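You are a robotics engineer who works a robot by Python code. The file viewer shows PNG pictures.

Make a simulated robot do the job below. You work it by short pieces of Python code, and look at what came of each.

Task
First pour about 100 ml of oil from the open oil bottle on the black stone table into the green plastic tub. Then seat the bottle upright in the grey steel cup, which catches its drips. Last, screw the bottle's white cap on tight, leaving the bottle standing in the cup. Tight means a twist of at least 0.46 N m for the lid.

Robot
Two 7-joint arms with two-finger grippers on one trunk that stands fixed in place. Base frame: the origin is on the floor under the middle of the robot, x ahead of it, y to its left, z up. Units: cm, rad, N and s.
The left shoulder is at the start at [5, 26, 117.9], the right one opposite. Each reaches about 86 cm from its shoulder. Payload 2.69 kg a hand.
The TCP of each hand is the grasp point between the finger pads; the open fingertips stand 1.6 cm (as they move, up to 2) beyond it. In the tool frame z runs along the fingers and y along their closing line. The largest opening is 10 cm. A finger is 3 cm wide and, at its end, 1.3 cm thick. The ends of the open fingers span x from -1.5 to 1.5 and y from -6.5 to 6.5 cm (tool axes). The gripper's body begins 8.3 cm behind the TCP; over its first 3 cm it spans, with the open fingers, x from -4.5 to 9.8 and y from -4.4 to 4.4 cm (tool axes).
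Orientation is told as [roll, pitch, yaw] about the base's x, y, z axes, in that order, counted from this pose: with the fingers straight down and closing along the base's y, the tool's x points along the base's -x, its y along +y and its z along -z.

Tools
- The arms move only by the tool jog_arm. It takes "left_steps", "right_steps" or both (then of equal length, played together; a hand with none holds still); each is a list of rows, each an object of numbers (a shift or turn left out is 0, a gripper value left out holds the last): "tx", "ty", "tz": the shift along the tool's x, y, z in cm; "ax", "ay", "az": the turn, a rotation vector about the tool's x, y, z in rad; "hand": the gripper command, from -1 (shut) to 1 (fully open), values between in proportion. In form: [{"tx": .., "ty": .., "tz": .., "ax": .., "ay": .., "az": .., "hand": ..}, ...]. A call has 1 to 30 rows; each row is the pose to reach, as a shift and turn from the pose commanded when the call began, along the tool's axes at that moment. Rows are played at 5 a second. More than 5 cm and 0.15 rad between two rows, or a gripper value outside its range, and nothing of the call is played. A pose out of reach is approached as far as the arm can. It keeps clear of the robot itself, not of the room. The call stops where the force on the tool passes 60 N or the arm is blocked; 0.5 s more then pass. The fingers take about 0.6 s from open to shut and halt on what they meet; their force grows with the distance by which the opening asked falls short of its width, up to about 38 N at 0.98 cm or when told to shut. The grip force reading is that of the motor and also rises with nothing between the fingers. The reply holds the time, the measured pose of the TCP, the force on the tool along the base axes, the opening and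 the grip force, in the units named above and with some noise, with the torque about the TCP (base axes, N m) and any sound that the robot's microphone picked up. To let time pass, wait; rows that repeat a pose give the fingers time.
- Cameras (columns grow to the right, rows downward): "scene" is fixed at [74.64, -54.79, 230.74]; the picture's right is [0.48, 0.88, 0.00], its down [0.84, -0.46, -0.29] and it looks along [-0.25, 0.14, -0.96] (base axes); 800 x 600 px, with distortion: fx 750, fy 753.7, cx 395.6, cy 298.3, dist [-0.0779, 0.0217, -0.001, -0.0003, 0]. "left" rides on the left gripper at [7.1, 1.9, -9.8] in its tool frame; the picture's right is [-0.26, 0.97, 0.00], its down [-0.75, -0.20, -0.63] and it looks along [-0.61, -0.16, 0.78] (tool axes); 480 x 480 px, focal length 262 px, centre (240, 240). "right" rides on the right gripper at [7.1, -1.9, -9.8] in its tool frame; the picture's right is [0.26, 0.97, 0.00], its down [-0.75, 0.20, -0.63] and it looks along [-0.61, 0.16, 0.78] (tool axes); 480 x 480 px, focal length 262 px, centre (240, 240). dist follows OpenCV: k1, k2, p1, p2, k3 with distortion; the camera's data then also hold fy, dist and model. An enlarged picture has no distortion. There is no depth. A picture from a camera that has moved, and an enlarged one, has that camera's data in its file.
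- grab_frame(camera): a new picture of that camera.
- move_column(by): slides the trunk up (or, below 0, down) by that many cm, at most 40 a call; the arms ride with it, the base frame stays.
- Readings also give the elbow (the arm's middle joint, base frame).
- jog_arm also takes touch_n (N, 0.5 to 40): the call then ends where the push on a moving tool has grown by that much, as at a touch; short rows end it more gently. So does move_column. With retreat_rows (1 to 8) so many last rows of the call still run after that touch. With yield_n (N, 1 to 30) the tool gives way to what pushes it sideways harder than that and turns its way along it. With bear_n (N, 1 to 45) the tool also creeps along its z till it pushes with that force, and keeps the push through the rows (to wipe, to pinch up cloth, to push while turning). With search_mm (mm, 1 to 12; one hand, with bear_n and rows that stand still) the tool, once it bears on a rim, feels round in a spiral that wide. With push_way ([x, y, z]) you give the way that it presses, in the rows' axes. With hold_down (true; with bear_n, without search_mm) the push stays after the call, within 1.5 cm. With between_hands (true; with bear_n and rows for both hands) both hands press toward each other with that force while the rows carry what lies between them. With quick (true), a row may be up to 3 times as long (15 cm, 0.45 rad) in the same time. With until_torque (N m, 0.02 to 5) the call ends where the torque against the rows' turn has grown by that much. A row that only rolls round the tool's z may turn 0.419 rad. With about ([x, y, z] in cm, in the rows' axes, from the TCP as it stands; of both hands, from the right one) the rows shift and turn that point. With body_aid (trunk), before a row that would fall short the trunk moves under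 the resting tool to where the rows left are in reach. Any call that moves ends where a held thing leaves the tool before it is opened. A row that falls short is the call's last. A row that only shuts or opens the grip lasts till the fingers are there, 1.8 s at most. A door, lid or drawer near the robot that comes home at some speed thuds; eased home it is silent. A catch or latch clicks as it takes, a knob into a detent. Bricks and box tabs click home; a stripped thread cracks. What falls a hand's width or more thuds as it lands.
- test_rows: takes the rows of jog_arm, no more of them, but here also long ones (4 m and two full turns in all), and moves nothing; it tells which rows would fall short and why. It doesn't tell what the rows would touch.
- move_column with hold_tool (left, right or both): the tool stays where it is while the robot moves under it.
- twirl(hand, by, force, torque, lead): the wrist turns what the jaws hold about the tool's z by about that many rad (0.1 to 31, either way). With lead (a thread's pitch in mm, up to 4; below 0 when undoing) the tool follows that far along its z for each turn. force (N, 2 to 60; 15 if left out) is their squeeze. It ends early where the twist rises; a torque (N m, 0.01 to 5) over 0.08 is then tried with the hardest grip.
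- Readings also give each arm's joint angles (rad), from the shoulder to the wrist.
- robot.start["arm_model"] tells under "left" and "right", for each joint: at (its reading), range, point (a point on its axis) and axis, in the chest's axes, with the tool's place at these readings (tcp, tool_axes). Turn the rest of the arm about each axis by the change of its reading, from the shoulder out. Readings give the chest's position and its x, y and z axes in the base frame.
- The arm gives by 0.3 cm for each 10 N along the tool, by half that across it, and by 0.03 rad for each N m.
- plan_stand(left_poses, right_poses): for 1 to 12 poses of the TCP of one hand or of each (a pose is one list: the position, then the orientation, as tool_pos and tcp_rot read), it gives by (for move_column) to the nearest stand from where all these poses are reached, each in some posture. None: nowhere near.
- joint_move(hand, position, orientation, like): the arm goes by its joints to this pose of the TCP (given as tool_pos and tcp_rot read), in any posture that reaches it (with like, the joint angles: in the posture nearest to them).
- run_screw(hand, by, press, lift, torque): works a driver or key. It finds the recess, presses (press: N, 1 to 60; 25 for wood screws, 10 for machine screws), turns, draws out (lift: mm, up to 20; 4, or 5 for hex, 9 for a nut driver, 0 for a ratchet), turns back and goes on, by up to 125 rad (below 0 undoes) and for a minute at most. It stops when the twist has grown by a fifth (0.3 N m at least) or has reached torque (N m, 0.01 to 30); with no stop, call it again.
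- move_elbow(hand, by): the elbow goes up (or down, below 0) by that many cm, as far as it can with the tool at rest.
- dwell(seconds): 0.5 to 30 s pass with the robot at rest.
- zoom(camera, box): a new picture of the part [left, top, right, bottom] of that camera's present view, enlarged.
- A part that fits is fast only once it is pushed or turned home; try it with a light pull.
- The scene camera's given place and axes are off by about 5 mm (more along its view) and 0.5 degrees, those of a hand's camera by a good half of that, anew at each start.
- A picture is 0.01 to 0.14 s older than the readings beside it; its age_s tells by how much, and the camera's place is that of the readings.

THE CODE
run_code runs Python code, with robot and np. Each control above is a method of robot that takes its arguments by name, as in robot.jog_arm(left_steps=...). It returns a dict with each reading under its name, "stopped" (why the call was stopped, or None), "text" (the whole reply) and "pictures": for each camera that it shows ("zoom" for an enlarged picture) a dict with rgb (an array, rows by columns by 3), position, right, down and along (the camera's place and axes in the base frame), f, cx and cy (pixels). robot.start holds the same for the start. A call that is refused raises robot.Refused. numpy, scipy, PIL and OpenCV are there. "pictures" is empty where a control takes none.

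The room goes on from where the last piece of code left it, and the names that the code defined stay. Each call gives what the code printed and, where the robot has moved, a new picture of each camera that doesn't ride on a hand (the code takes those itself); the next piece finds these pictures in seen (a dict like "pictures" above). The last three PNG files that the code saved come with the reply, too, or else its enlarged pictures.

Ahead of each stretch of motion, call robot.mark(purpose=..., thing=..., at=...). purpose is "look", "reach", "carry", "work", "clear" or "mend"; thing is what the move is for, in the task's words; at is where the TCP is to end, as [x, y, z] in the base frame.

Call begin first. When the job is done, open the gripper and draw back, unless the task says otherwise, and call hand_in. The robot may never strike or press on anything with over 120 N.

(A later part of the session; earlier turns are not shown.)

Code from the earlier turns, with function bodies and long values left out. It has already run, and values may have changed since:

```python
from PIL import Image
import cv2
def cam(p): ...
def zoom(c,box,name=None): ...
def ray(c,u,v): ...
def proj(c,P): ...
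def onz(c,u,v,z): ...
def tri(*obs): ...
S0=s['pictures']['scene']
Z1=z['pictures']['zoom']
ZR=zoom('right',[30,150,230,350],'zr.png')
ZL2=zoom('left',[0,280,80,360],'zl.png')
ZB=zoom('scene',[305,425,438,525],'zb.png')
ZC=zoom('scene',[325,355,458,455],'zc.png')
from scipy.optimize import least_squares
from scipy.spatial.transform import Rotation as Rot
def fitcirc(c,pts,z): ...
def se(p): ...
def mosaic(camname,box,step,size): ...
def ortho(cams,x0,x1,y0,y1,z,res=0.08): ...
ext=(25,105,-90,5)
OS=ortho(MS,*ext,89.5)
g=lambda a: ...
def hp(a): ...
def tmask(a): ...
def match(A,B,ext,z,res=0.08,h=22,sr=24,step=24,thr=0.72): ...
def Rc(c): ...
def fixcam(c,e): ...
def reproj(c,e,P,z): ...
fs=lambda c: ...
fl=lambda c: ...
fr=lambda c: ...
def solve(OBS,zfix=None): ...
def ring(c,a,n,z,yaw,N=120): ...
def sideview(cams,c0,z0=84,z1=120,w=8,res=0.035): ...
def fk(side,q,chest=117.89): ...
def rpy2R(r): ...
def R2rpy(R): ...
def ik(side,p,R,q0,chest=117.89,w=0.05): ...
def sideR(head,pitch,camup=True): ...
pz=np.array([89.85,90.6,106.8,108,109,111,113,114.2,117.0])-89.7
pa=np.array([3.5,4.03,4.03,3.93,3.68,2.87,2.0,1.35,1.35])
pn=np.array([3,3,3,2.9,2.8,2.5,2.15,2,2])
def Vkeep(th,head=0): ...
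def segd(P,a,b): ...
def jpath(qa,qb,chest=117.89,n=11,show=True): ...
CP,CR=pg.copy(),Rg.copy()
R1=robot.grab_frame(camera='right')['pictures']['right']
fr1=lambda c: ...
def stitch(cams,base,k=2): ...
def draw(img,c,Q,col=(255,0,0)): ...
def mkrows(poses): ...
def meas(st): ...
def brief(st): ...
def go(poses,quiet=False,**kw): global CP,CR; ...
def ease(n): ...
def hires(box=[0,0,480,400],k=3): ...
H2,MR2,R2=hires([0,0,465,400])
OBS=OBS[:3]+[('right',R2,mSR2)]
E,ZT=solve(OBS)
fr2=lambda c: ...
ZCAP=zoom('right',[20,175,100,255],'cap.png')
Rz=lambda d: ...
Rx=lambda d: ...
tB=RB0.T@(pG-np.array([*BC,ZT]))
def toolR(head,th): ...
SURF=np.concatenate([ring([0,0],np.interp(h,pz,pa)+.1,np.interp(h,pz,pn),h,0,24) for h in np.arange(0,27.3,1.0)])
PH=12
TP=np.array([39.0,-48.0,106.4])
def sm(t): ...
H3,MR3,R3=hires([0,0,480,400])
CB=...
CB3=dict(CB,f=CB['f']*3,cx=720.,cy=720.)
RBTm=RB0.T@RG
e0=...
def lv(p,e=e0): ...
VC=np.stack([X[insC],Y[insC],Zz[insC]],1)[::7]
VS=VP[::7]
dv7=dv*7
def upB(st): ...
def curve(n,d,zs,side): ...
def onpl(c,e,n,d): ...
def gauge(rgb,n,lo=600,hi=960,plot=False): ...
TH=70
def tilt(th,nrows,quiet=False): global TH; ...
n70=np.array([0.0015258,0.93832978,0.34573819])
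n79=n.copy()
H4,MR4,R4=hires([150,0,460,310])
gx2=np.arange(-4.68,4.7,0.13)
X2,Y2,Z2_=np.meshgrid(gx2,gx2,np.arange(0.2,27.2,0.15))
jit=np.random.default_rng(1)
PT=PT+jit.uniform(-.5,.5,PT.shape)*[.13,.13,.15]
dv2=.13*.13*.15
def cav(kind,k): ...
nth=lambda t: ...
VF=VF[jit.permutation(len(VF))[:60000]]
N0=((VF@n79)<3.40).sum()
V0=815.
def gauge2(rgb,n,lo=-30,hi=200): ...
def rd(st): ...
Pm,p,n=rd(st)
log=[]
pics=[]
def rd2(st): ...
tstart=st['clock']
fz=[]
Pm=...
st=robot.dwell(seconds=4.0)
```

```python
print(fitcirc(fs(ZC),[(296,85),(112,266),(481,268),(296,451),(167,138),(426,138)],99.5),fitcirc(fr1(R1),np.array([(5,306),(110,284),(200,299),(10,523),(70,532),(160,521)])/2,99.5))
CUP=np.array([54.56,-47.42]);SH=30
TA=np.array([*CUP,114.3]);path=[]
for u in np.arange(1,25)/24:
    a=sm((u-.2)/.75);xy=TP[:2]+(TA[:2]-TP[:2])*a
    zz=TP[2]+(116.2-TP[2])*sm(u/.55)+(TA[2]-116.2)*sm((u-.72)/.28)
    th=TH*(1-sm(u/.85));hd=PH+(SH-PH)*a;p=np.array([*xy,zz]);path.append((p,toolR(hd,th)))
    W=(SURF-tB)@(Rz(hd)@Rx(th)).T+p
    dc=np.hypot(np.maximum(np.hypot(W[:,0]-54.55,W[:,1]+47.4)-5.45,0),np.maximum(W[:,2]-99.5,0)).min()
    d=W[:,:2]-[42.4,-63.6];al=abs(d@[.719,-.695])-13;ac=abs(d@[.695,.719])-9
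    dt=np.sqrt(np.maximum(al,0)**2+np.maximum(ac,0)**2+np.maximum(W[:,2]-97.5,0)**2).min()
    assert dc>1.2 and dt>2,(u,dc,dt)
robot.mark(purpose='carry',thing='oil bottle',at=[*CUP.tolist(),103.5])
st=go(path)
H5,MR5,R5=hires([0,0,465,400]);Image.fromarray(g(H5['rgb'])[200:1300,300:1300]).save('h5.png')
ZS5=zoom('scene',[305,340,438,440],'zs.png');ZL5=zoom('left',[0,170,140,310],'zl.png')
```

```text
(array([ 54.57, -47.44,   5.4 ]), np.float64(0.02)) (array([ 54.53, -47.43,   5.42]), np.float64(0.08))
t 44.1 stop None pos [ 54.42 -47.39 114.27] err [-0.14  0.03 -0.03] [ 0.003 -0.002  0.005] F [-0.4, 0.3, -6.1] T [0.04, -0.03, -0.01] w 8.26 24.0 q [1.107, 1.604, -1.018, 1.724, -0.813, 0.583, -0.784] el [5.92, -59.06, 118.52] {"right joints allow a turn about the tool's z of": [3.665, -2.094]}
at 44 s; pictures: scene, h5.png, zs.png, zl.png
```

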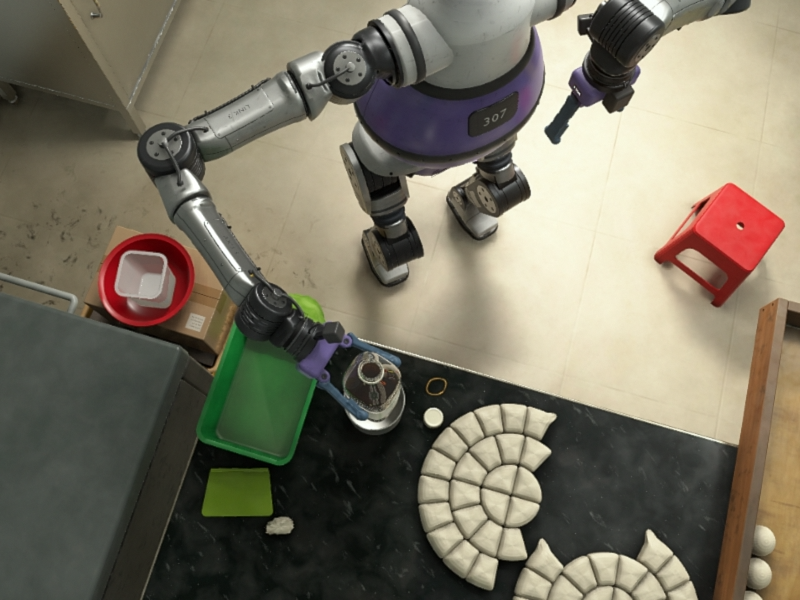

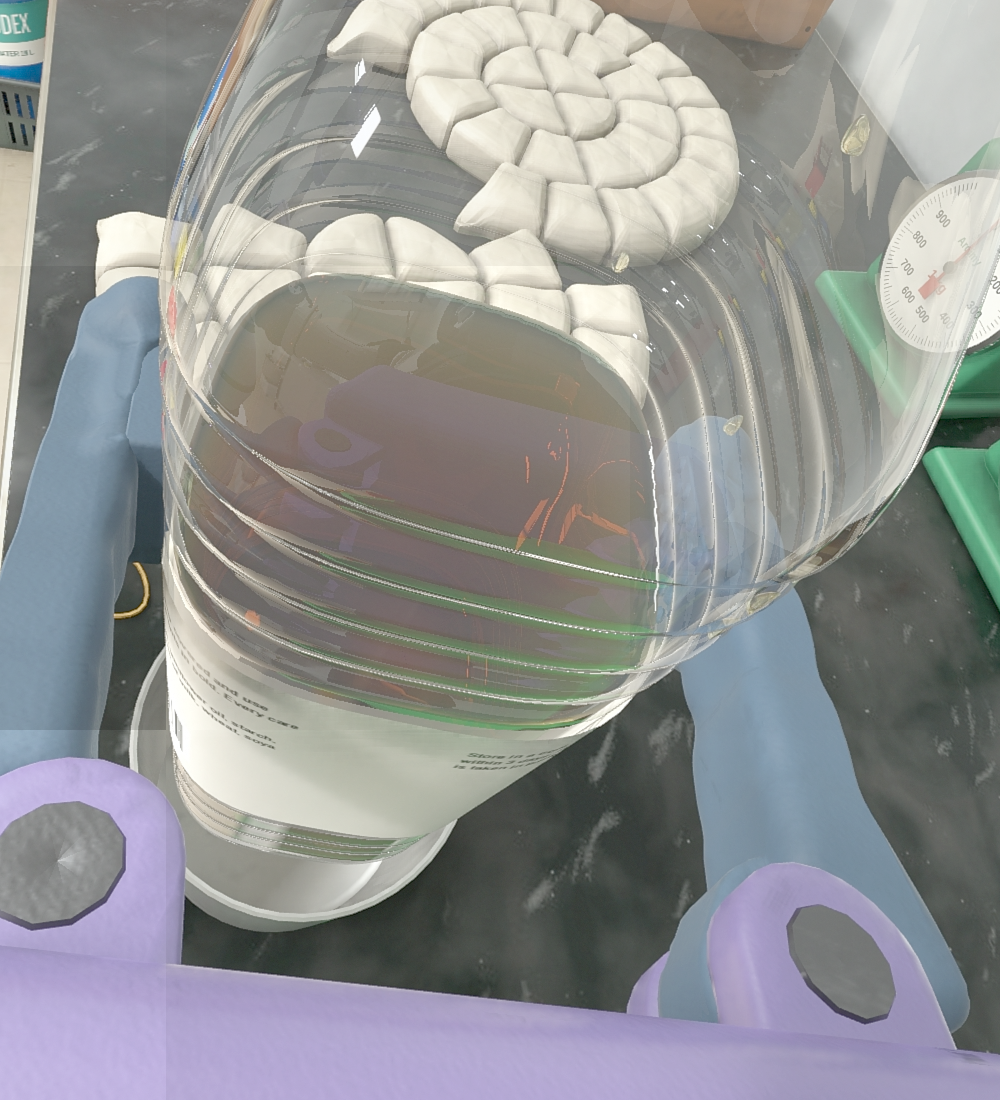

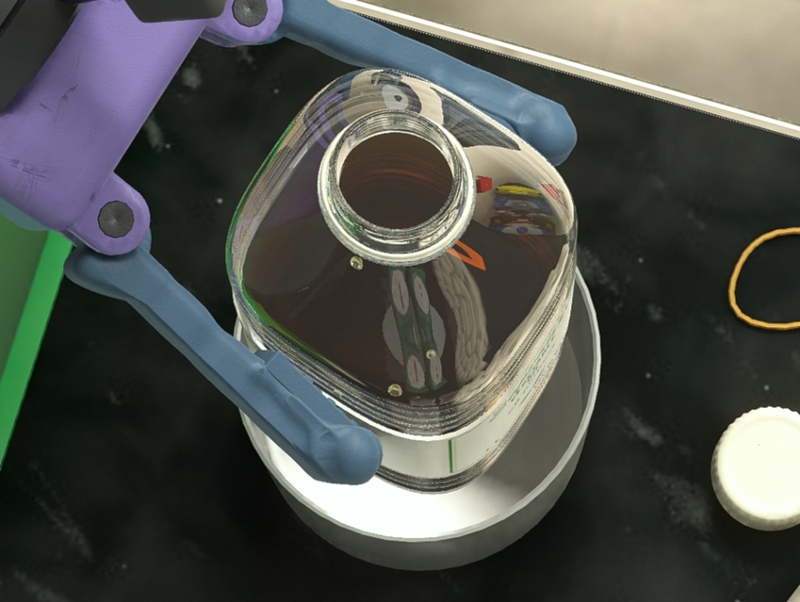

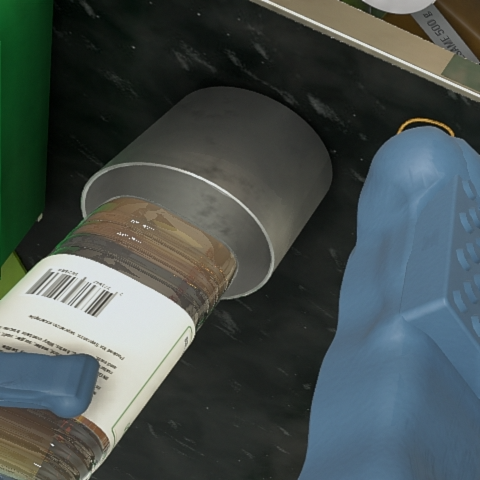

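```python
# slip of the bottle in the grip, from the label print
a=cv2.cvtColor(H2['rgb'],cv2.COLOR_RGB2GRAY);b=cv2.cvtColor(H5['rgb'],cv2.COLOR_RGB2GRAY)
r=cv2.matchTemplate(b[925:1005,735:845],a[945:985,755:825],cv2.TM_CCOEFF_NORMED);k,l=np.unravel_index(r.argmax(),r.shape);print('label shift px',l-20,k-20,r.max())
pa_=onpl(CB3,[(790,965)],np.array([1.,0,0]),-4.05)[0];pb_=onpl(CB3,[(790+l-20,965+k-20)],np.array([1.,0,0]),-4.05)[0];print(pa_,pb_-pa_)
e1=np.array([(222,348),(255,305),(300,281),(355,274),(430,286),(500,306),(570,335),(620,378),(646,430),(653,500),(656,600),(188,440)])+[300,200]
for a0 in(3.7,3.85,4.0):
    r0=least_squares(lambda p:lv(np.array([p[0],a0,p[1],p[2]]),e0),[15.7,0,0]);r1=least_squares(lambda p:lv(np.array([p[0],a0,*r0.x[1:]]),e1),[13.7]);print(a0,r0.x.round(2),r1.x.round(2),abs(r1.fun[:-2]).max().round(2),'fraction',((r0.x[0]-r1.x[0])/(r0.x[0]-.15)).round(3))
frr=lambda c:fixcam(c,E['right'])
print('cup hand',fitcirc(frr(H5),np.array([(162,652),(130,735),(135,770),(190,888),(240,915),(300,921),(370,902),(425,862),(453,824)])+[300,200],99.5))
p5,R5m=meas(st);RBn=R5m@RBTm.T;base=p5-RBn@tB;print('base',base,'mouth',base+RBn[:,2]*27.15)
print('mouth scene',fitcirc(fs(ZS5),[(395,111),(331,175),(460,175),(396,238)],base[2]+27.15))
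im=g(ZL5['rgb']).copy();im2=g(ZS5['rgb']).copy()
for h in(0.8,5.5,13.5):
    Q=ring([0,0],4.13,3,h,0)@RBn.T+base;draw(im,fl(ZL5),Q);draw(im2,fs(ZS5),Q)
Image.fromarray(im).save('a.png');Image.fromarray(im2).save('b.png')
```

```text
label shift px 1 2 0.86856073
[-4.05       -1.90130649 11.59188507] [ 0.         -0.05213707 -0.10564267]
3.7 [16.03 -0.07 -0.17] [13.94] 0.12 fraction 0.132
3.85 [15.78  0.12 -0.23] [13.62] 0.12 fraction 0.138
4.0 [15.53  0.3  -0.29] [13.31] 0.15 fraction 0.144
cup hand (array([ 54.44, -47.51,   5.34]), np.float64(0.13))
base [ 54.3899596  -47.38729301 100.84646036] mouth [ 54.3240649  -47.43605119 127.99633661]
mouth scene (array([ 54.94, -47.48,   1.5 ]), np.float64(0.0))
at 44 s; pictures: a.png, b.png
```

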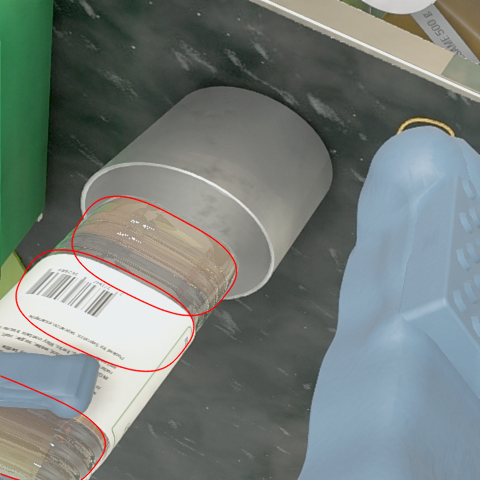

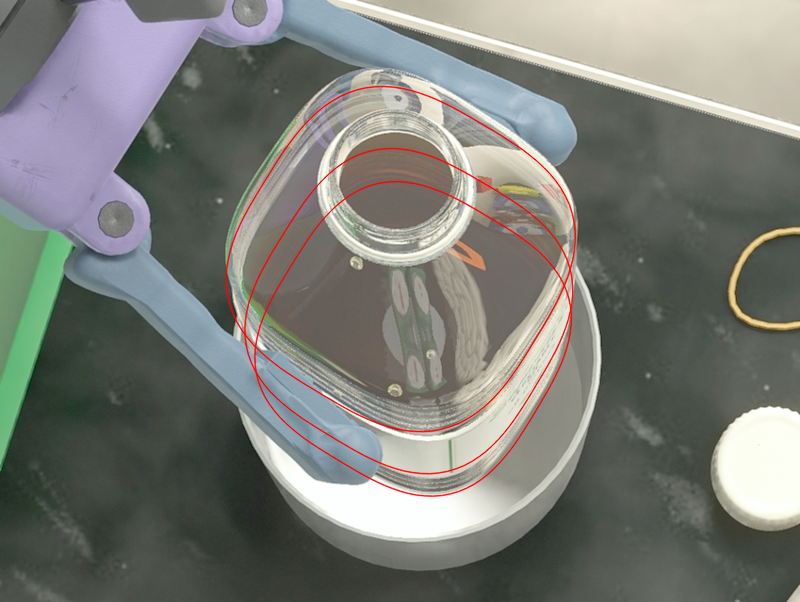

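```python
Rs=Rot.from_rotvec([0,-0.02,0]).as_matrix()@CR
path=[(np.array([54.42,-47.42,zz]),Rs) for zz in np.linspace(113.5,103.0,15)]
st=go(path,touch_n=6)
print(st['text'][:300])
st=robot.dwell(seconds=0.5);brief(st)
ZS6=zoom('scene',[305,340,438,440],'zs.png');ZL6=zoom('left',[0,170,170,340],'zl.png')
```

```text
t 49.3 stop stopped in row 15 (right hand): the force on the tool changed by as much as was asked; the commanded pose now lies on the row's line, as far along as the tool got pos [ 54.48 -47.24 103.69] err [0. 0. 0.] [0. 0. 0.] F [0.0, 0.9, -3.7] T [0.0, 0.03, 0.02] w 8.26 24.7 q [0.983, 1.587, -1.213, 1.71, -0.335, 0.394, -1.377] el [6.6, -58.85, 117.71] {"right joints allow a turn about the tool's z of": [4.363, -1.571], 'stopped in row 15 (right hand)': "the force on the tool changed by as much as was asked; the commanded pose now lies on the row's line, as far along as the tool got"}
clock: 49.3
left_tool_pos: [37.76, -1.83, 133.07]
left_tcp_rot: [0.001, 0.001, 0.002]
left_ft_force: [0.0, 0.2, 0.0]
left_torque: [0.01, -0.02, 0.01]
left_gripper_width: 9.99
left_grasp_force: 0.0
left_joint angles: [2.265, 0.059, -1.36, 1.21, -0.955, 1.995, -1.777]
left_elbow: [30.04, 25.85, 139.23
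t 49.8 stop None pos [ 54.34 -47.38 103.89] err [-0.14 -0.14  0.2 ] [-0.002  0.001 -0.002] F [0.8, 0.3, -3.8] T [0.01, -0.06, 0.0] w 8.26 23.7 q [0.983, 1.59, -1.215, 1.712, -0.326, 0.394, -1.386] el [6.41, -58.98, 117.63] {'left_mean force': [-0.05, 0.48, 0.22], 'right_mean force': [0.22, 0.1, -3.77]}
at 50 s; pictures: scene, zs.png, zl.png
```

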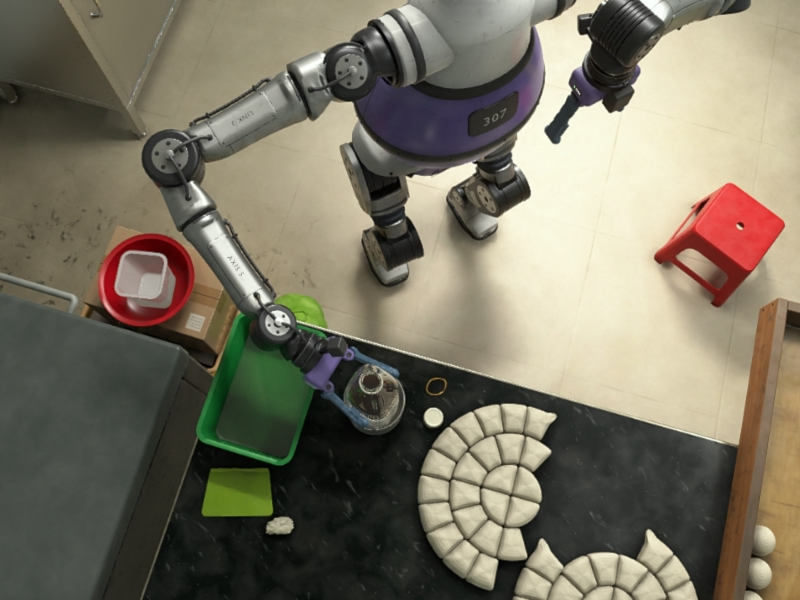

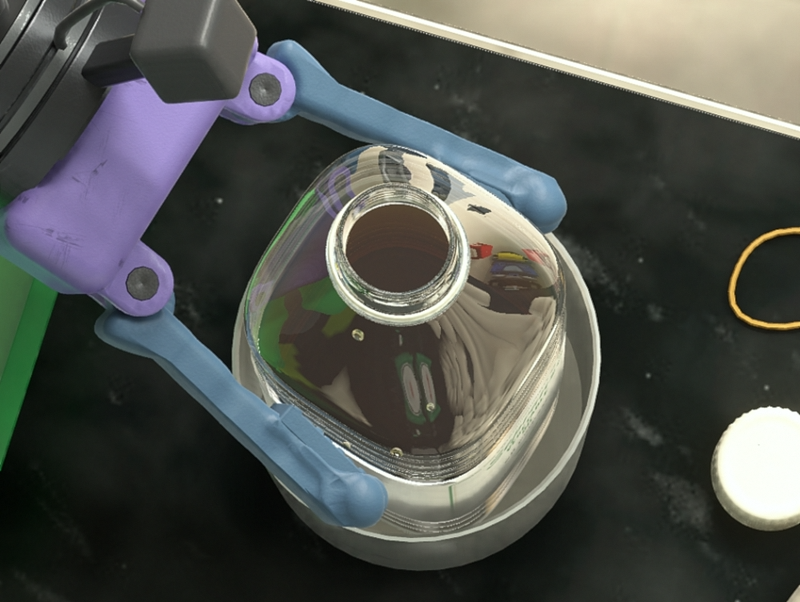

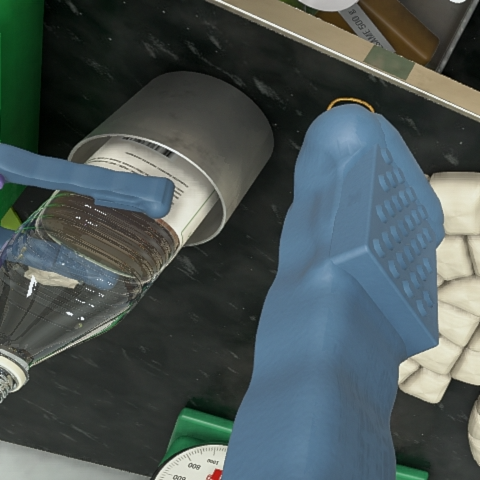

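```python
CP=np.array([54.42,-47.42,103.8]);CR=Rs.copy()
print('cap top',tri((fs(ZC),651,371),(fr2(ZCAP),230,192)),tri((fr(ZR),362,178),(fr2(ZCAP),230,192)))
print('cap base',fitcirc(fr2(ZCAP),[(270,364),(310,357),(350,337),(385,302),(402,258),(399,232)],ZT+.03))
print('cap scene',fitcirc(fs(ZC),[(650,317),(590,375),(710,375),(608,334),(692,334)],91.5))
print('dough edge',[onz(fs(ZC),u,v,91)[:2].round(1) for u,v in[(643,560),(670,505),(735,437),(760,412),(800,383)]])
CAP=np.array([61.56,-39.0]);Rcap=sideR(27,90)
qn=np.array(st['right_joint angles'])
Pup=np.array([53.5,-47.0,121.5]);Rup=sideR(29,50)
qa,e=ik('right',Pup,Rup,qn);print(qa.round(2),e)
for q3 in(-2.0,-2.45):
    qb,e=ik('right',np.array([*CAP,116.]),Rcap,np.array([2.3,0.5,q3,0.7,0.8,1.7,-0.5]));print(qb.round(2),e);jpath(qa,qb,n=7)
    qc=qb
    for zz in np.linspace(113,91.6,8): qc,e=ik('right',np.array([*CAP,zz]),Rcap,qc)
    pts=fk('right',qc)[2];print('end',qc.round(2),pts[3].round(1),pts[4].round(1),'forearm-axis dist',[round(segd(np.array([54.5,-47.4,h]),pts[4],pts[5]),1) for h in(108,111,114,117.4)])
```

```text
cap top (array([ 61.54611676, -38.94136635,  91.81911984]), [0.01, 0.01]) (array([ 61.49676422, -39.01932062,  91.82113576]), [0.08, 0.08])
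cap base (array([ 61.53, -38.95,   1.86]), np.float64(0.02))
cap scene (array([ 61.65, -39.01,   1.86]), np.float64(0.01))
dough edge [array([ 66.4, -41.9]), array([ 65.3, -40.4]), array([ 64.5, -37.6]), array([ 64.2, -36.5]), array([ 64., -35.])]
[ 1.74  1.31 -1.18  1.52 -1.37  1.45 -0.24] 0.00029471552664268733
[ 2.24  0.46 -2.57  0.84 -0.72  1.56 -0.41] 0.000182432834440805
    0.0 [ 53.5 -47.  121.5] z [ 0.56  0.31 -0.77] el [ 15. -57. 120.] wr [ 42. -53. 137.] dev 0.0 dB 14.2
    0.2 [ 56.1 -42.5 117.2] z [ 0.39  0.38 -0.84] el [ 19. -56. 122.] wr [ 48. -50. 134.] dev 2.2 dB 15.0
    0.3 [ 57.7 -39.1 113.8] z [ 0.23  0.38 -0.9 ] el [ 23. -53. 124.] wr [ 53. -47. 132.] dev 4.2 dB 16.9
    0.5 [ 58.8 -37.1 111.6] z [ 0.1   0.33 -0.94] el [ 26. -50. 126.] wr [ 57. -44. 131.] dev 5.5 dB 18.2
    0.7 [ 59.7 -36.7 111. ] z [ 0.02  0.24 -0.97] el [ 28. -47. 129.] wr [ 59. -42. 131.] dev 5.8 dB 18.2
    0.8 [ 60.6 -37.5 112.4] z [-0.02  0.13 -0.99] el [ 29. -44. 132.] wr [ 61. -40. 133.] dev 4.1 dB 17.1
    1.0 [ 61.6 -39.  116. ] z [-0.  0. -1.] el [ 30. -40. 135.] wr [ 62. -39. 137.] dev 0.0 dB 15.4
end [ 1.91  0.55 -2.56  1.04 -0.84  1.09 -0.31] [ 32.7 -42.2 125.7] [ 42.5 -42.1 122.2] forearm-axis dist [np.float64(10.4), np.float64(8.6), np.float64(7.5), np.float64(7.2)]
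[ 2.24  0.46 -2.57  0.84 -0.72  1.56 -0.41] 0.00018243290078973233
    0.0 [ 53.5 -47.  121.5] z [ 0.56  0.31 -0.77] el [ 15. -57. 120.] wr [ 42. -53. 137.] dev 0.0 dB 14.2
    0.2 [ 56.1 -42.5 117.2] z [ 0.39  0.38 -0.84] el [ 19. -56. 122.] wr [ 48. -50. 134.] dev 2.2 dB 15.0
    0.3 [ 57.7 -39.1 113.8] z [ 0.23  0.38 -0.9 ] el [ 23. -53. 124.] wr [ 53. -47. 132.] dev 4.2 dB 16.9
    0.5 [ 58.8 -37.1 111.6] z [ 0.1   0.33 -0.94] el [ 26. -50. 126.] wr [ 57. -44. 131.] dev 5.5 dB 18.2
    0.7 [ 59.7 -36.7 111. ] z [ 0.02  0.24 -0.97] el [ 28. -47. 129.] wr [ 59. -42. 131.] dev 5.8 dB 18.2
    0.8 [ 60.6 -37.5 112.4] z [-0.02  0.13 -0.99] el [ 29. -44. 132.] wr [ 61. -40. 133.] dev 4.1 dB 17.1
    1.0 [ 61.6 -39.  116. ] z [-0.  0. -1.] el [ 30. -40. 135.] wr [ 62. -39. 137.] dev 0.0 dB 15.4
end [ 1.91  0.55 -2.56  1.04 -0.84  1.09 -0.31] [ 32.7 -42.2 125.7] [ 42.5 -42.1 122.2] forearm-axis dist [np.float64(10.4), np.float64(8.6), np.float64(7.5), np.float64(7.2)]
at 50 s; pictures: none, as the robot has not moved
```

```python
CAP=np.array([61.54,-38.96])
def box(x,y,z,n=5): return np.stack(np.meshgrid(np.linspace(*x,n),np.linspace(*y,n),np.linspace(*z,n)),-1).reshape(-1,3)
def handpts(w):
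    f=[]
    for sg in(-1,1):
        for zz in np.linspace(2,-8.3,8):
            y0=w/2+(3.0-w/2)*max(0,-zz-1.5)/6.8;f.append(box((-1.5,1.5),(sg*y0,sg*(y0+2.0)),(zz,zz),3))
    return np.concatenate(f+[box((-4.5,9.8),(-4.4,4.4),(-12,-8.3),7),ring([0,0],4.2,2,-15,0,16),ring([0,0],4.6,2,-20.5,0,16)])
def clear(p,Rm,w,c=np.array([54.5,-47.4])):
    W=handpts(w)@Rm.T+p;rr=np.hypot(*(W[:,:2]-c).T)
    hs=np.arange(90,117.6,.5);rb=np.interp(hs,[90,99.5,99.6,107.5,109.5,111.5,113.5,115.5,116,117.5],[5.2,5.45,4.6,4.6,4.15,3.1,2.1,1.95,1.55,1.55])
    return np.hypot(np.maximum(rr[:,None]-rb,0),W[:,2:3]-hs).min()
path=[];P0=CP-[0,0,.1];P1=np.array([61.0,-39.8,120.5]);q=qn
for u in np.arange(1,17)/16:
    a=sm((u-.42)/.58);pit=19+(86-19)*sm((u-.08)/.92)
    p=np.array([*(P0[:2]+(P1[:2]-P0[:2])*a-3.5*np.sin(np.pi*min(1,u/.75))*np.array([.866,.5])),P0[2]+(121.5-P0[2])*sm(u/.68)+(P1[2]-121.5)*sm((u-.75)/.25)])
    hv=1.0 if u<.8 else 0.15;Rm=sideR(30-3*u,pit);path.append((p,Rm,hv));q,e=ik('right',p,Rm,q)
    print(p.round(1),round(pit),round(clear(p,Rm,5*(hv+1)),1))
print(robot.test_rows(right_steps=mkrows(path))['text'],q.round(2))
qb,e=ik('right',np.array([*CAP,104.]),Rcap,np.array([2.1,0.5,-2.5,1.0,-0.8,1.3,-0.35]));print(qb.round(2),e)
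for t in np.linspace(0,1,9):
    p,Rm,_=fk('right',q+(qb-q)*t);print(p.round(1),Rm[:,2].round(2),round(clear(p,Rm,5.75),1))
print([round(clear(np.array([*CAP,zz]),Rcap,5.75),1) for zz in(104,100,96,92)])
```

```text
[ 53.6 -47.9 104.1] 19 0.4
[ 52.9 -48.3 105.3] 19 0.4
[ 52.3 -48.7 107. ] 22 0.4
[ 51.8 -48.9 109.1] 25 0.7
[ 51.5 -49.1 111.5] 30 1.3
[ 51.4 -49.2 114. ] 35 2.3
[ 51.5 -49.1 116.3] 41 3.2
[ 52.1 -48.5 118.4] 48 3.4
[ 53.3 -47.5 120.1] 55 3.1
[ 54.8 -46.1 121.2] 62 2.8
[ 56.5 -44.5 121.5] 68 3.1
[ 58.4 -42.8 121.5] 74 4.2
[ 59.4 -41.7 121.3] 79 4.6
[ 60.2 -40.7 121. ] 83 5.5
[ 60.8 -40.  120.7] 85 6.2
[ 61.  -39.8 120.5] 86 6.4
every row is in reach [ 1.84  0.63 -1.24  0.83 -1.73  2.01 -0.27]
[ 2.12  0.55 -2.55  1.04 -0.82  1.31 -0.32] 1.7631417887209294e-05
[ 61.  -39.8 120.5] [ 0.06  0.03 -1.  ] 6.4
[ 61.9 -38.  119. ] [ 0.07  0.01 -1.  ] 8.0
[ 62.6 -36.5 117.2] [ 0.07  0.   -1.  ] 9.0
[ 62.9 -35.5 115.1] [ 0.06 -0.01 -1.  ] 8.9
[ 63.1 -35.1 112.8] [ 0.04 -0.01 -1.  ] 8.6
[ 62.9 -35.1 110.5] [ 0.03 -0.01 -1.  ] 7.8
[ 62.6 -35.8 108.2] [ 0.02 -0.   -1.  ] 6.7
[ 62.2 -37.1 106. ] [ 0. -0. -1.] 5.0
[ 61.5 -39.  104. ] [-0.  0. -1.] 2.6
[np.float64(2.6), np.float64(1.2), np.float64(1.0), np.float64(0.8)]
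at 50 s; pictures: scene
```

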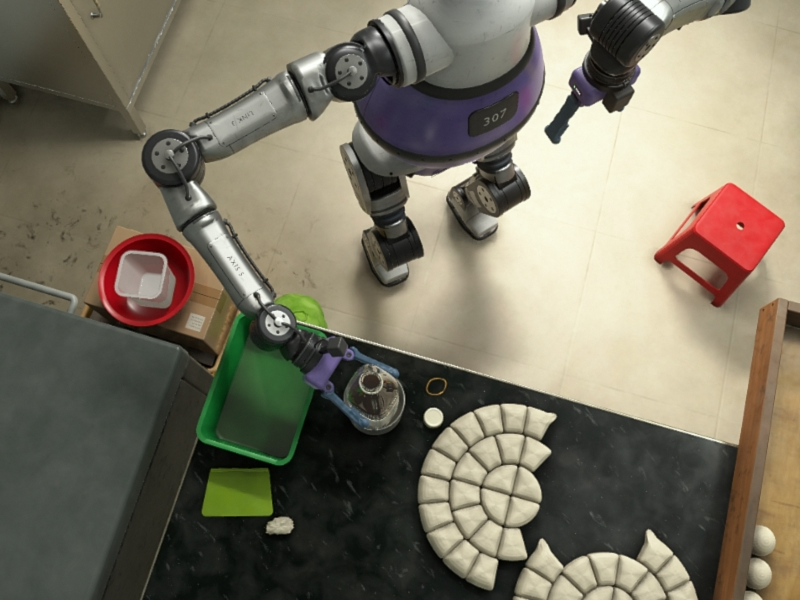

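```python
path=[(P0,CR.copy()),(P0,CR.copy(),1.0)]
for u in np.arange(1,17)/16:
    a=sm((u-.42)/.58);pit=19+(81-19)*sm((u-.08)/.92)
    p=np.array([*(P0[:2]+(P1[:2]-P0[:2])*a-3.5*np.sin(np.pi*min(1,u/.75))*np.array([.866,.5])),P0[2]+(121.5-P0[2])*sm(u/.68)+(P1[2]-121.5)*sm((u-.75)/.25)])
    path.append((p,sideR(30-3*u,pit),1.0 if u<.8 else 0.12))
robot.mark(purpose='clear',thing='oil bottle',at=P1.tolist())
st=go(path)
assert not st['stopped']
q=np.array(st['right_joint angles']);pc=np.array([CAP[0]+.3,CAP[1]+.4,103.]);qb,e=ik('right',pc,Rcap,qb)
cl=[clear(*fk('right',q+(qb-q)*t,st['chest position'][2])[:2],5.6) for t in np.linspace(0,1,11)];print(np.round(cl,1));assert min(cl)>2
robot.mark(purpose='reach',thing='white cap',at=[*CAP.tolist(),92.0])
st=robot.joint_move(hand='right',position=pc.tolist(),orientation=R2rpy(Rcap).tolist(),like=qb.tolist());CP,CR=pc.copy(),Rcap.copy();brief(st)
H6,MR6,R6=hires([0,0,465,400]);Image.fromarray(g(H6['rgb'])).resize((960,960),Image.LANCZOS).save('r.png')
ZS6=zoom('scene',[260,300,480,465],'zs.png');ZL6=zoom('left',[0,190,190,380],'zl.png')
```

```text
t 54.8 stop None pos [ 60.92 -39.84 120.2 ] err [-0.08 -0.04 -0.3 ] [ 0.001  0.001 -0.001] F [-0.1, -1.0, 0.8] T [0.0, -0.03, -0.02] w 5.65 0.0 q [1.819, 0.707, -1.232, 0.949, -1.672, 1.934, -0.215] el [30.39, -46.03, 125.06] {"right joints allow a turn about the tool's z of": [3.142, -2.793]}
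[6.4 7.6 8.4 8.3 8.1 7.9 7.6 7.1 5.8 4.2 2.5]
t 57.3 stop None pos [ 61.89 -38.53 103.02] err [0.05 0.03 0.02] [ 0.006  0.002 -0.002] F [-0.5, 0.1, -0.2] T [-0.01, -0.02, -0.02] w 5.65 0.0 q [2.035, 0.602, -2.372, 1.031, -0.962, 1.358, -0.265] el [30.98, -43.93, 129.11] {}
at 57 s; pictures: scene, r.png, zs.png, zl.png
```

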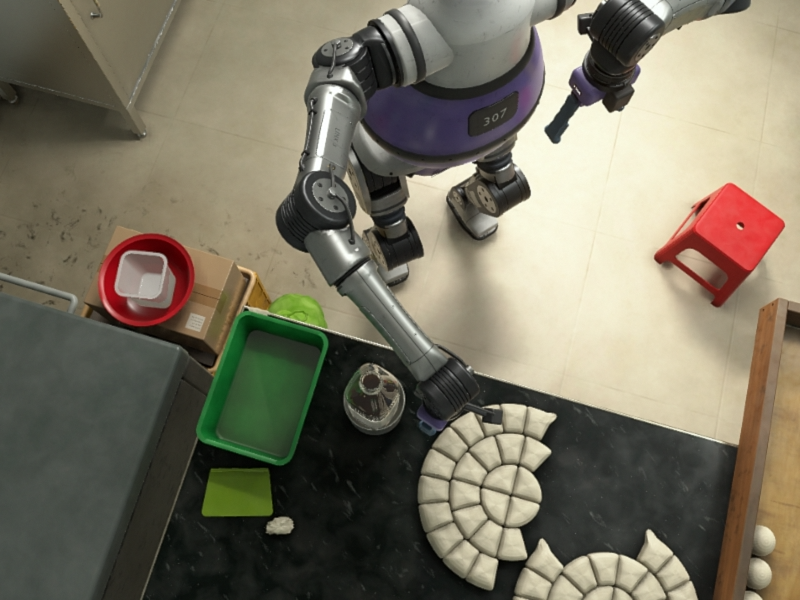

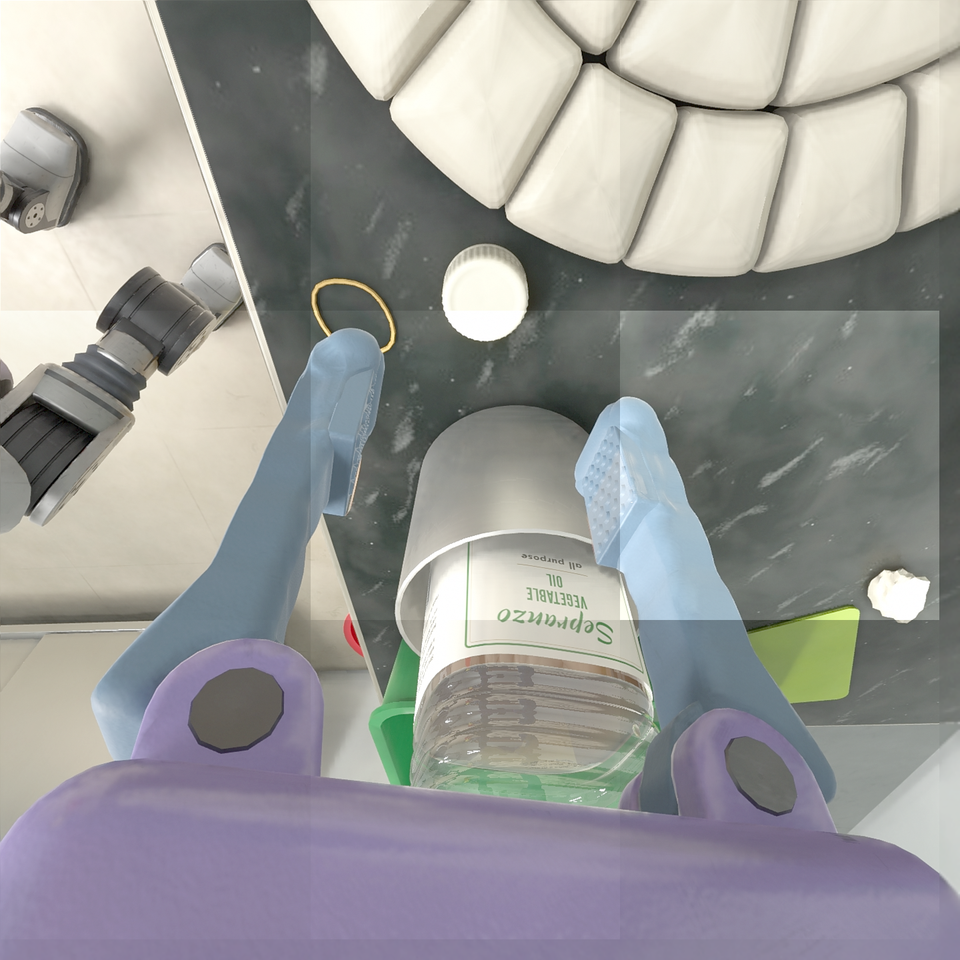

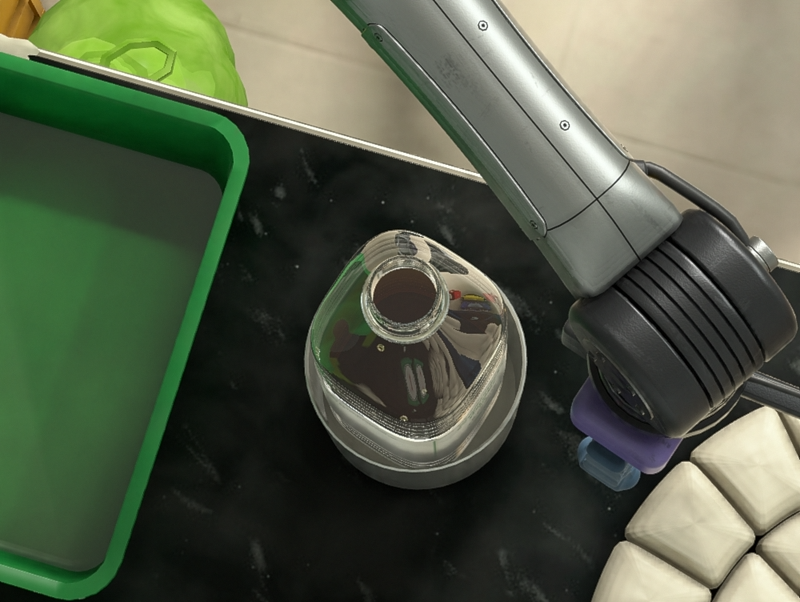

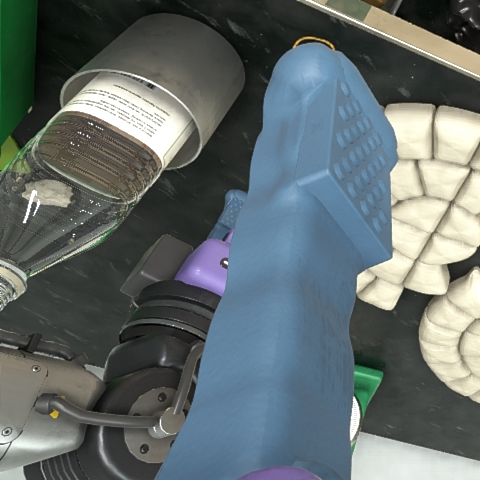

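```python
OR6=ortho(MR6,*ext,89.5);mSR6=match(OS,OR6,ext,89.5,thr=0.65);print(len(mSR6))
OBS=OBS[:4]+[('right',R6,mSR6)];E,ZT=solve(OBS);print(E['per'].round(4))
fr6=lambda c:fixcam(c,E['right']+E['per'][4])
ZC6=zoom('right',[203,106,283,186],'c6.png')
ZN=zoom('scene',[305,335,438,435],'zn.png')
ZLN=zoom('left',[0,265,80,345],'zln.png')
print(proj(fr6(ZC6),[*CAP,91.82]),proj(frr(ZC6),[*CAP,91.82]))
```

```text
25
z 89.92 +- 0.06 med [np.float64(0.01), np.float64(0.008), np.float64(0.008), np.float64(0.008), np.float64(0.014)]
[[-0.0817 -0.0252 -0.1139  0.0029  0.0063  0.0028]
 [-0.1805  0.1012  0.8614 -0.0034  0.0012  0.0012]
 [-0.0852  0.219  -0.4799  0.002  -0.0007 -0.0032]]
[[-0.0201  0.0112  0.0496 -0.0004  0.0001  0.0001]
 [ 0.0172  0.0532 -0.0877 -0.001   0.0005 -0.0004]
 [ 0.0038  0.0057 -0.0027  0.0005  0.0008  0.0002]
 [-0.0528 -0.0116  0.0185  0.0003 -0.001  -0.0005]
 [ 0.0224 -0.0229  0.0442  0.0004 -0.0004  0.0003]]
[235.23832251 282.51522477] [236.38067409 281.27769682]
at 57 s; pictures: c6.png, zn.png, zln.png
```

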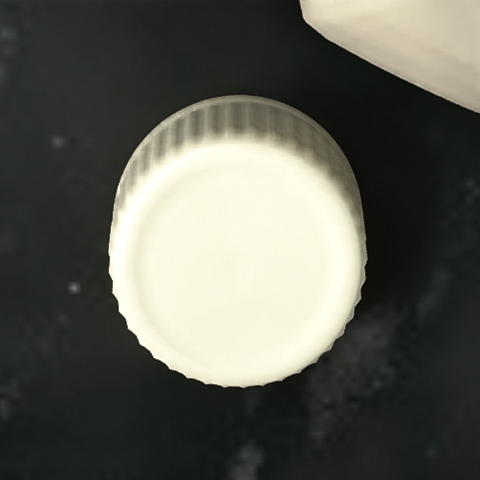

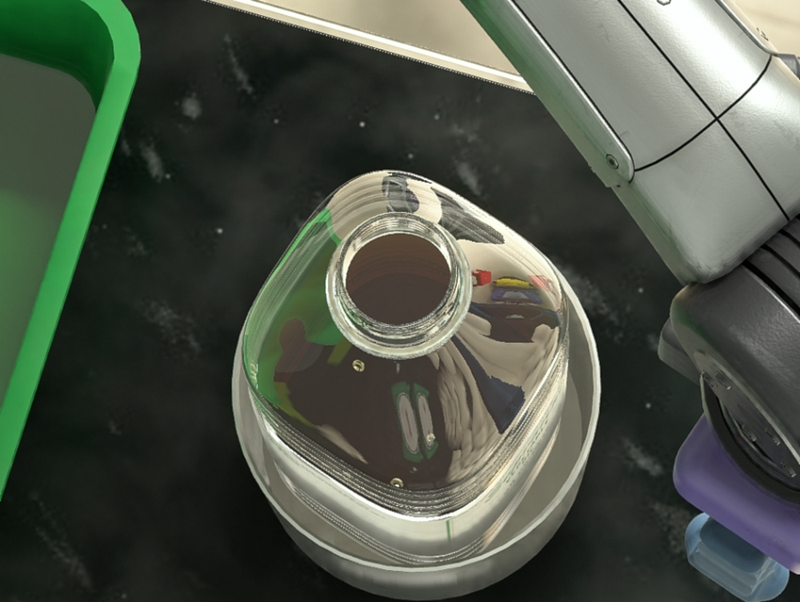

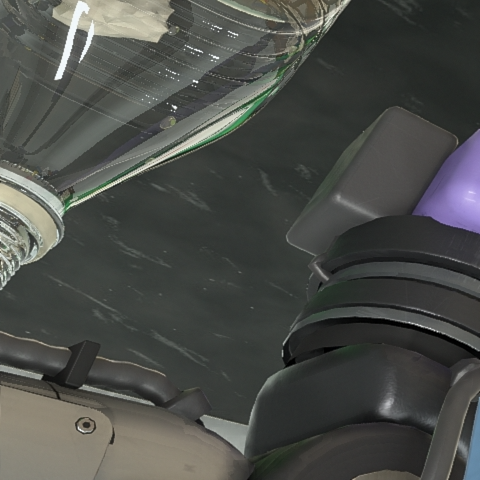

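```python
print('base',fitcirc(fr6(ZC6),[(240,95),(200,102),(165,121),(135,152),(118,188),(280,102),(315,121),(342,150),(358,185)],ZT+.03))
print('top',fitcirc(fr6(ZC6),[(108,255),(112,294),(140,345),(188,379),(243,387),(302,371),(344,333),(365,281),(367,250)],91.65))
print(tri((fr6(ZC6),238,265),(fr2(ZCAP),230,192)),tri((fr6(ZC6),238,265),(fs(ZC),651,371)))
print('band',tri((fs(Z1),528,127),(fr6(H6),354*1.5,316*1.5)))
print('ring0',fitcirc(fs(ZB),[(395,184),(320,258),(471,258),(395,335)],115.0),'mouth0',tri((fs(Z1),296,416),(fl(ZL2),81,414)))
print('ring',fitcirc(fs(ZN),[(324,285),(473,285),(399,360),(346,338),(452,338)],115.3),'mouth',fitcirc(fs(ZN),[(398,212),(338,271),(457,271),(398,330)],117.35))
d=(reproj(S0,E['scene'],mSR6[:,0],ZT)-reproj(R6,E['right']+E['per'][4],mSR6[:,1],ZT));print(np.c_[mSR6[:,0,:2],d].round(2))
print(R6['position'],ZC6['position'],R6['along'],ZC6['along'],MR6[0]['position'],MR6[-1]['position'])
```

```text
base (array([ 61.66, -38.92,   1.83]), np.float64(0.01))
top (array([ 61.69, -38.86,   1.8 ]), np.float64(0.01))
(array([ 61.65410609, -38.84124653,  91.68196639]), [0.06, 0.06]) (array([ 61.58265301, -38.89331134,  91.43353225]), [0.06, 0.06])
band (array([ 56.61983747, -35.3143167 ,  89.83186061]), [0.02, 0.02])
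ring0 (array([ 65.96, -53.74,   1.9 ]), np.float64(0.02)) mouth0 (array([ 65.99919003, -53.80739245, 117.06341913]), [0.1, 0.1])
ring (array([ 54.5 , -47.48,   1.93]), np.float64(0.01)) mouth (array([ 54.5 , -47.46,   1.52]), np.float64(0.0))
[[ 49.8  -42.16  -0.01   2.06]
 [ 51.72 -42.16  -1.14   1.47]
 [ 53.64 -42.16  -1.29   1.44]
 [ 55.56 -44.08  -0.81   1.3 ]
 [ 55.56 -42.16  -0.79   1.3 ]
 [ 57.48 -44.08  -0.48   1.06]
 [ 59.4  -44.08   0.22   0.17]
 [ 59.4  -34.48   0.09  -0.03]
 [ 59.4  -32.56   0.    -0.01]
 [ 61.32 -69.04  -0.03   0.01]
 [ 61.32 -67.12  -0.     0.  ]
 [ 61.32 -65.2   -0.01   0.01]
 [ 61.32 -46.     0.17  -0.12]
 [ 61.32 -34.48   0.03  -0.01]
 [ 61.32 -32.56  -0.    -0.01]
 [ 61.32 -30.64  -0.01   0.02]
 [ 63.24 -69.04  -0.01   0.  ]
 [ 63.24 -67.12  -0.01   0.01]
 [ 63.24 -65.2   -0.    -0.  ]
 [ 63.24 -63.28   0.     0.02]
 [ 65.16 -63.28   0.    -0.  ]
 [ 67.08 -63.28   0.01   0.  ]
 [ 67.08 -61.36   0.01  -0.02]
 [ 69.   -63.28   0.    -0.01]
 [ 69.   -61.36   0.01  -0.01]]
[ 67.39 -33.69 112.79] [ 67.39 -33.69 112.79] [-0.4693 -0.4186 -0.7774] [-0.4693 -0.4186 -0.7774] [ 67.39 -33.69 112.79] [ 67.39 -33.69 112.79]
at 57 s; pictures: none, as the robot has not moved
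```

```python
CAP=np.array([61.63,-38.9]);P0=CP.copy();Pg=np.array([*CAP,92.05])
st=go([(P0+(Pg-P0)*t,Rcap) for t in np.arange(1,13)/12],touch_n=4)
ZC7=zoom('right',[130,130,350,350],'c7.png');ZS7=zoom('scene',[300,320,500,470],'zs.png');ZL7=zoom('left',[0,190,150,340],'zl.png')
```

```text
t 62.0 stop None pos [ 61.54 -38.92  92.08] err [-0.09 -0.02  0.03] [ 0.004  0.001 -0.002] F [-0.1, -0.2, -0.2] T [-0.02, -0.03, -0.01] w 5.65 0.1 q [1.772, 0.668, -2.182, 1.047, -1.169, 1.243, -0.208] el [31.39, -45.17, 121.88] {"right joints allow a turn about the tool's z of": [3.316, -2.793]}
at 62 s; pictures: scene, c7.png, zs.png, zl.png
```

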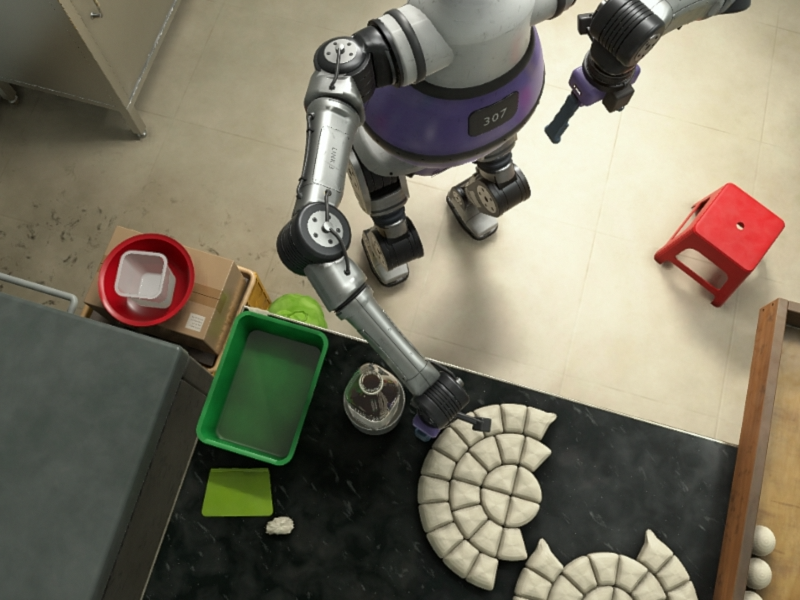

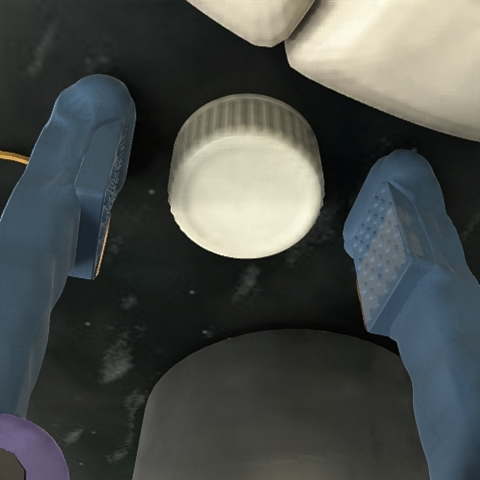

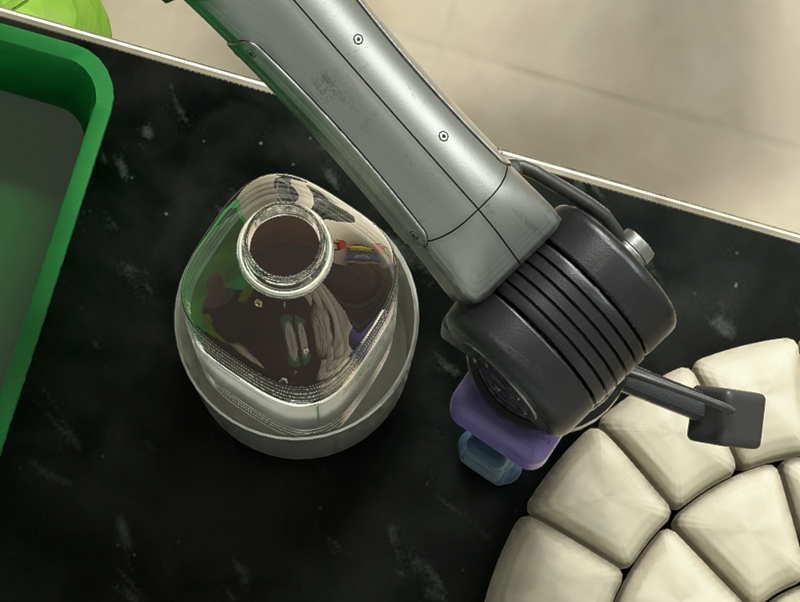

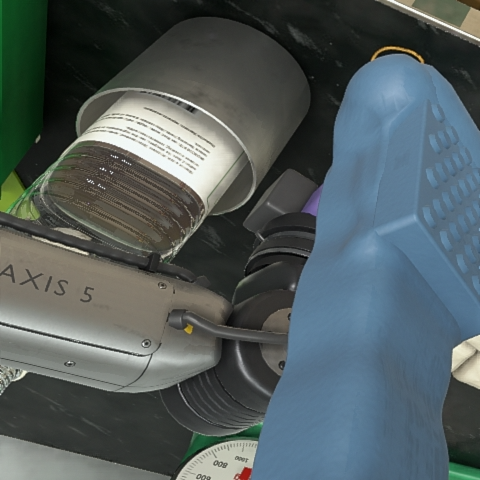

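```python
def toolcam(c,st):
    p,Rm=meas(st);d=dict(c);d['position']=Rm.T@(c['position']-p)
    for k in('right','down','along'): d[k]=Rm.T@c[k]
    return d
basepts=[(245,93),(220,97),(197,110),(180,130),(270,97),(295,110),(311,130)]
toppts=[(168,200),(175,222),(195,244),(220,255),(248,259),(280,252),(306,234),(322,208)]
for c in(toolcam(frr(ZC7),st),toolcam(ZC7,st)):
    print('cam',c['position'].round(2))
    for zz in(-2.4,-2.0,-1.6): print(' pad',zz,np.array([onz(c,u,v,zz)[:2] for u,v in[(106,193),(95,279),(411,257),(368,332)]]).round(2).tolist())
    for zz in(2.0,2.15,2.3,2.5): print(' base',zz,fitcirc(c,basepts,zz),'top',fitcirc(c,toppts,zz-1.7))
```

```text
cam [  7.29  -1.91 -10.19]
 pad -2.4 [[1.59, -2.7], [-0.39, -2.67], [1.64, 2.75], [-0.41, 2.79]]
 pad -2.0 [[1.3, -2.74], [-0.79, -2.71], [1.35, 2.99], [-0.8, 3.03]]
 pad -1.6 [[1.01, -2.78], [-1.18, -2.75], [1.06, 3.23], [-1.2, 3.27]]
 base 2.0 (array([0.26, 0.07, 1.76]), np.float64(0.01)) top (array([0.25, 0.06, 1.73]), np.float64(0.01))
 base 2.15 (array([0.17, 0.09, 1.78]), np.float64(0.01)) top (array([0.15, 0.09, 1.76]), np.float64(0.01))
 base 2.3 (array([0.08, 0.11, 1.8 ]), np.float64(0.01)) top (array([0.05, 0.12, 1.78]), np.float64(0.01))
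 base 2.5 (array([-0.03,  0.15,  1.83]), np.float64(0.01)) top (array([-0.09,  0.15,  1.82]), np.float64(0.01))
cam [ 7.18 -1.79 -9.68]
 pad -2.4 [[1.85, -2.52], [-0.01, -2.5], [1.87, 2.58], [-0.05, 2.62]]
 pad -2.0 [[1.56, -2.56], [-0.4, -2.53], [1.58, 2.82], [-0.44, 2.86]]
 pad -1.6 [[1.26, -2.6], [-0.8, -2.57], [1.29, 3.06], [-0.84, 3.1]]
 base 2.0 (array([0.42, 0.12, 1.69]), np.float64(0.01)) top (array([0.46, 0.1 , 1.65]), np.float64(0.01))
 base 2.15 (array([0.33, 0.14, 1.71]), np.float64(0.01)) top (array([0.36, 0.13, 1.68]), np.float64(0.01))
 base 2.3 (array([0.25, 0.17, 1.73]), np.float64(0.01)) top (array([0.26, 0.16, 1.7 ]), np.float64(0.01))
 base 2.5 (array([0.13, 0.2 , 1.76]), np.float64(0.01)) top (array([0.12, 0.2 , 1.73]), np.float64(0.01))
at 62 s; pictures: none, as the robot has not moved
```

```python
st=go([(CP.copy(),Rcap,-1.0)])
ZC8=zoom('right',[160,140,320,300],'c8.png')
NECK=np.array([54.5,-47.48]);q=np.array(st['right_joint angles'])
```

```text
t 63.1 stop None pos [ 61.54 -38.92  92.08] err [-0.09 -0.02  0.03] [ 0.004  0.001 -0.002] F [0.2, -0.6, 0.6] T [-0.02, 0.01, 0.03] w 3.61 38.2 q [1.772, 0.668, -2.182, 1.047, -1.169, 1.243, -0.208] el [31.39, -45.17, 121.88] {'left_mean force': [0.23, 0.04, -0.09], 'right_mean force': [-0.02, 0.33, 0.06], "right joints allow a turn about the tool's z of": [3.316, -2.793]}
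at 63 s; pictures: scene, c8.png
```

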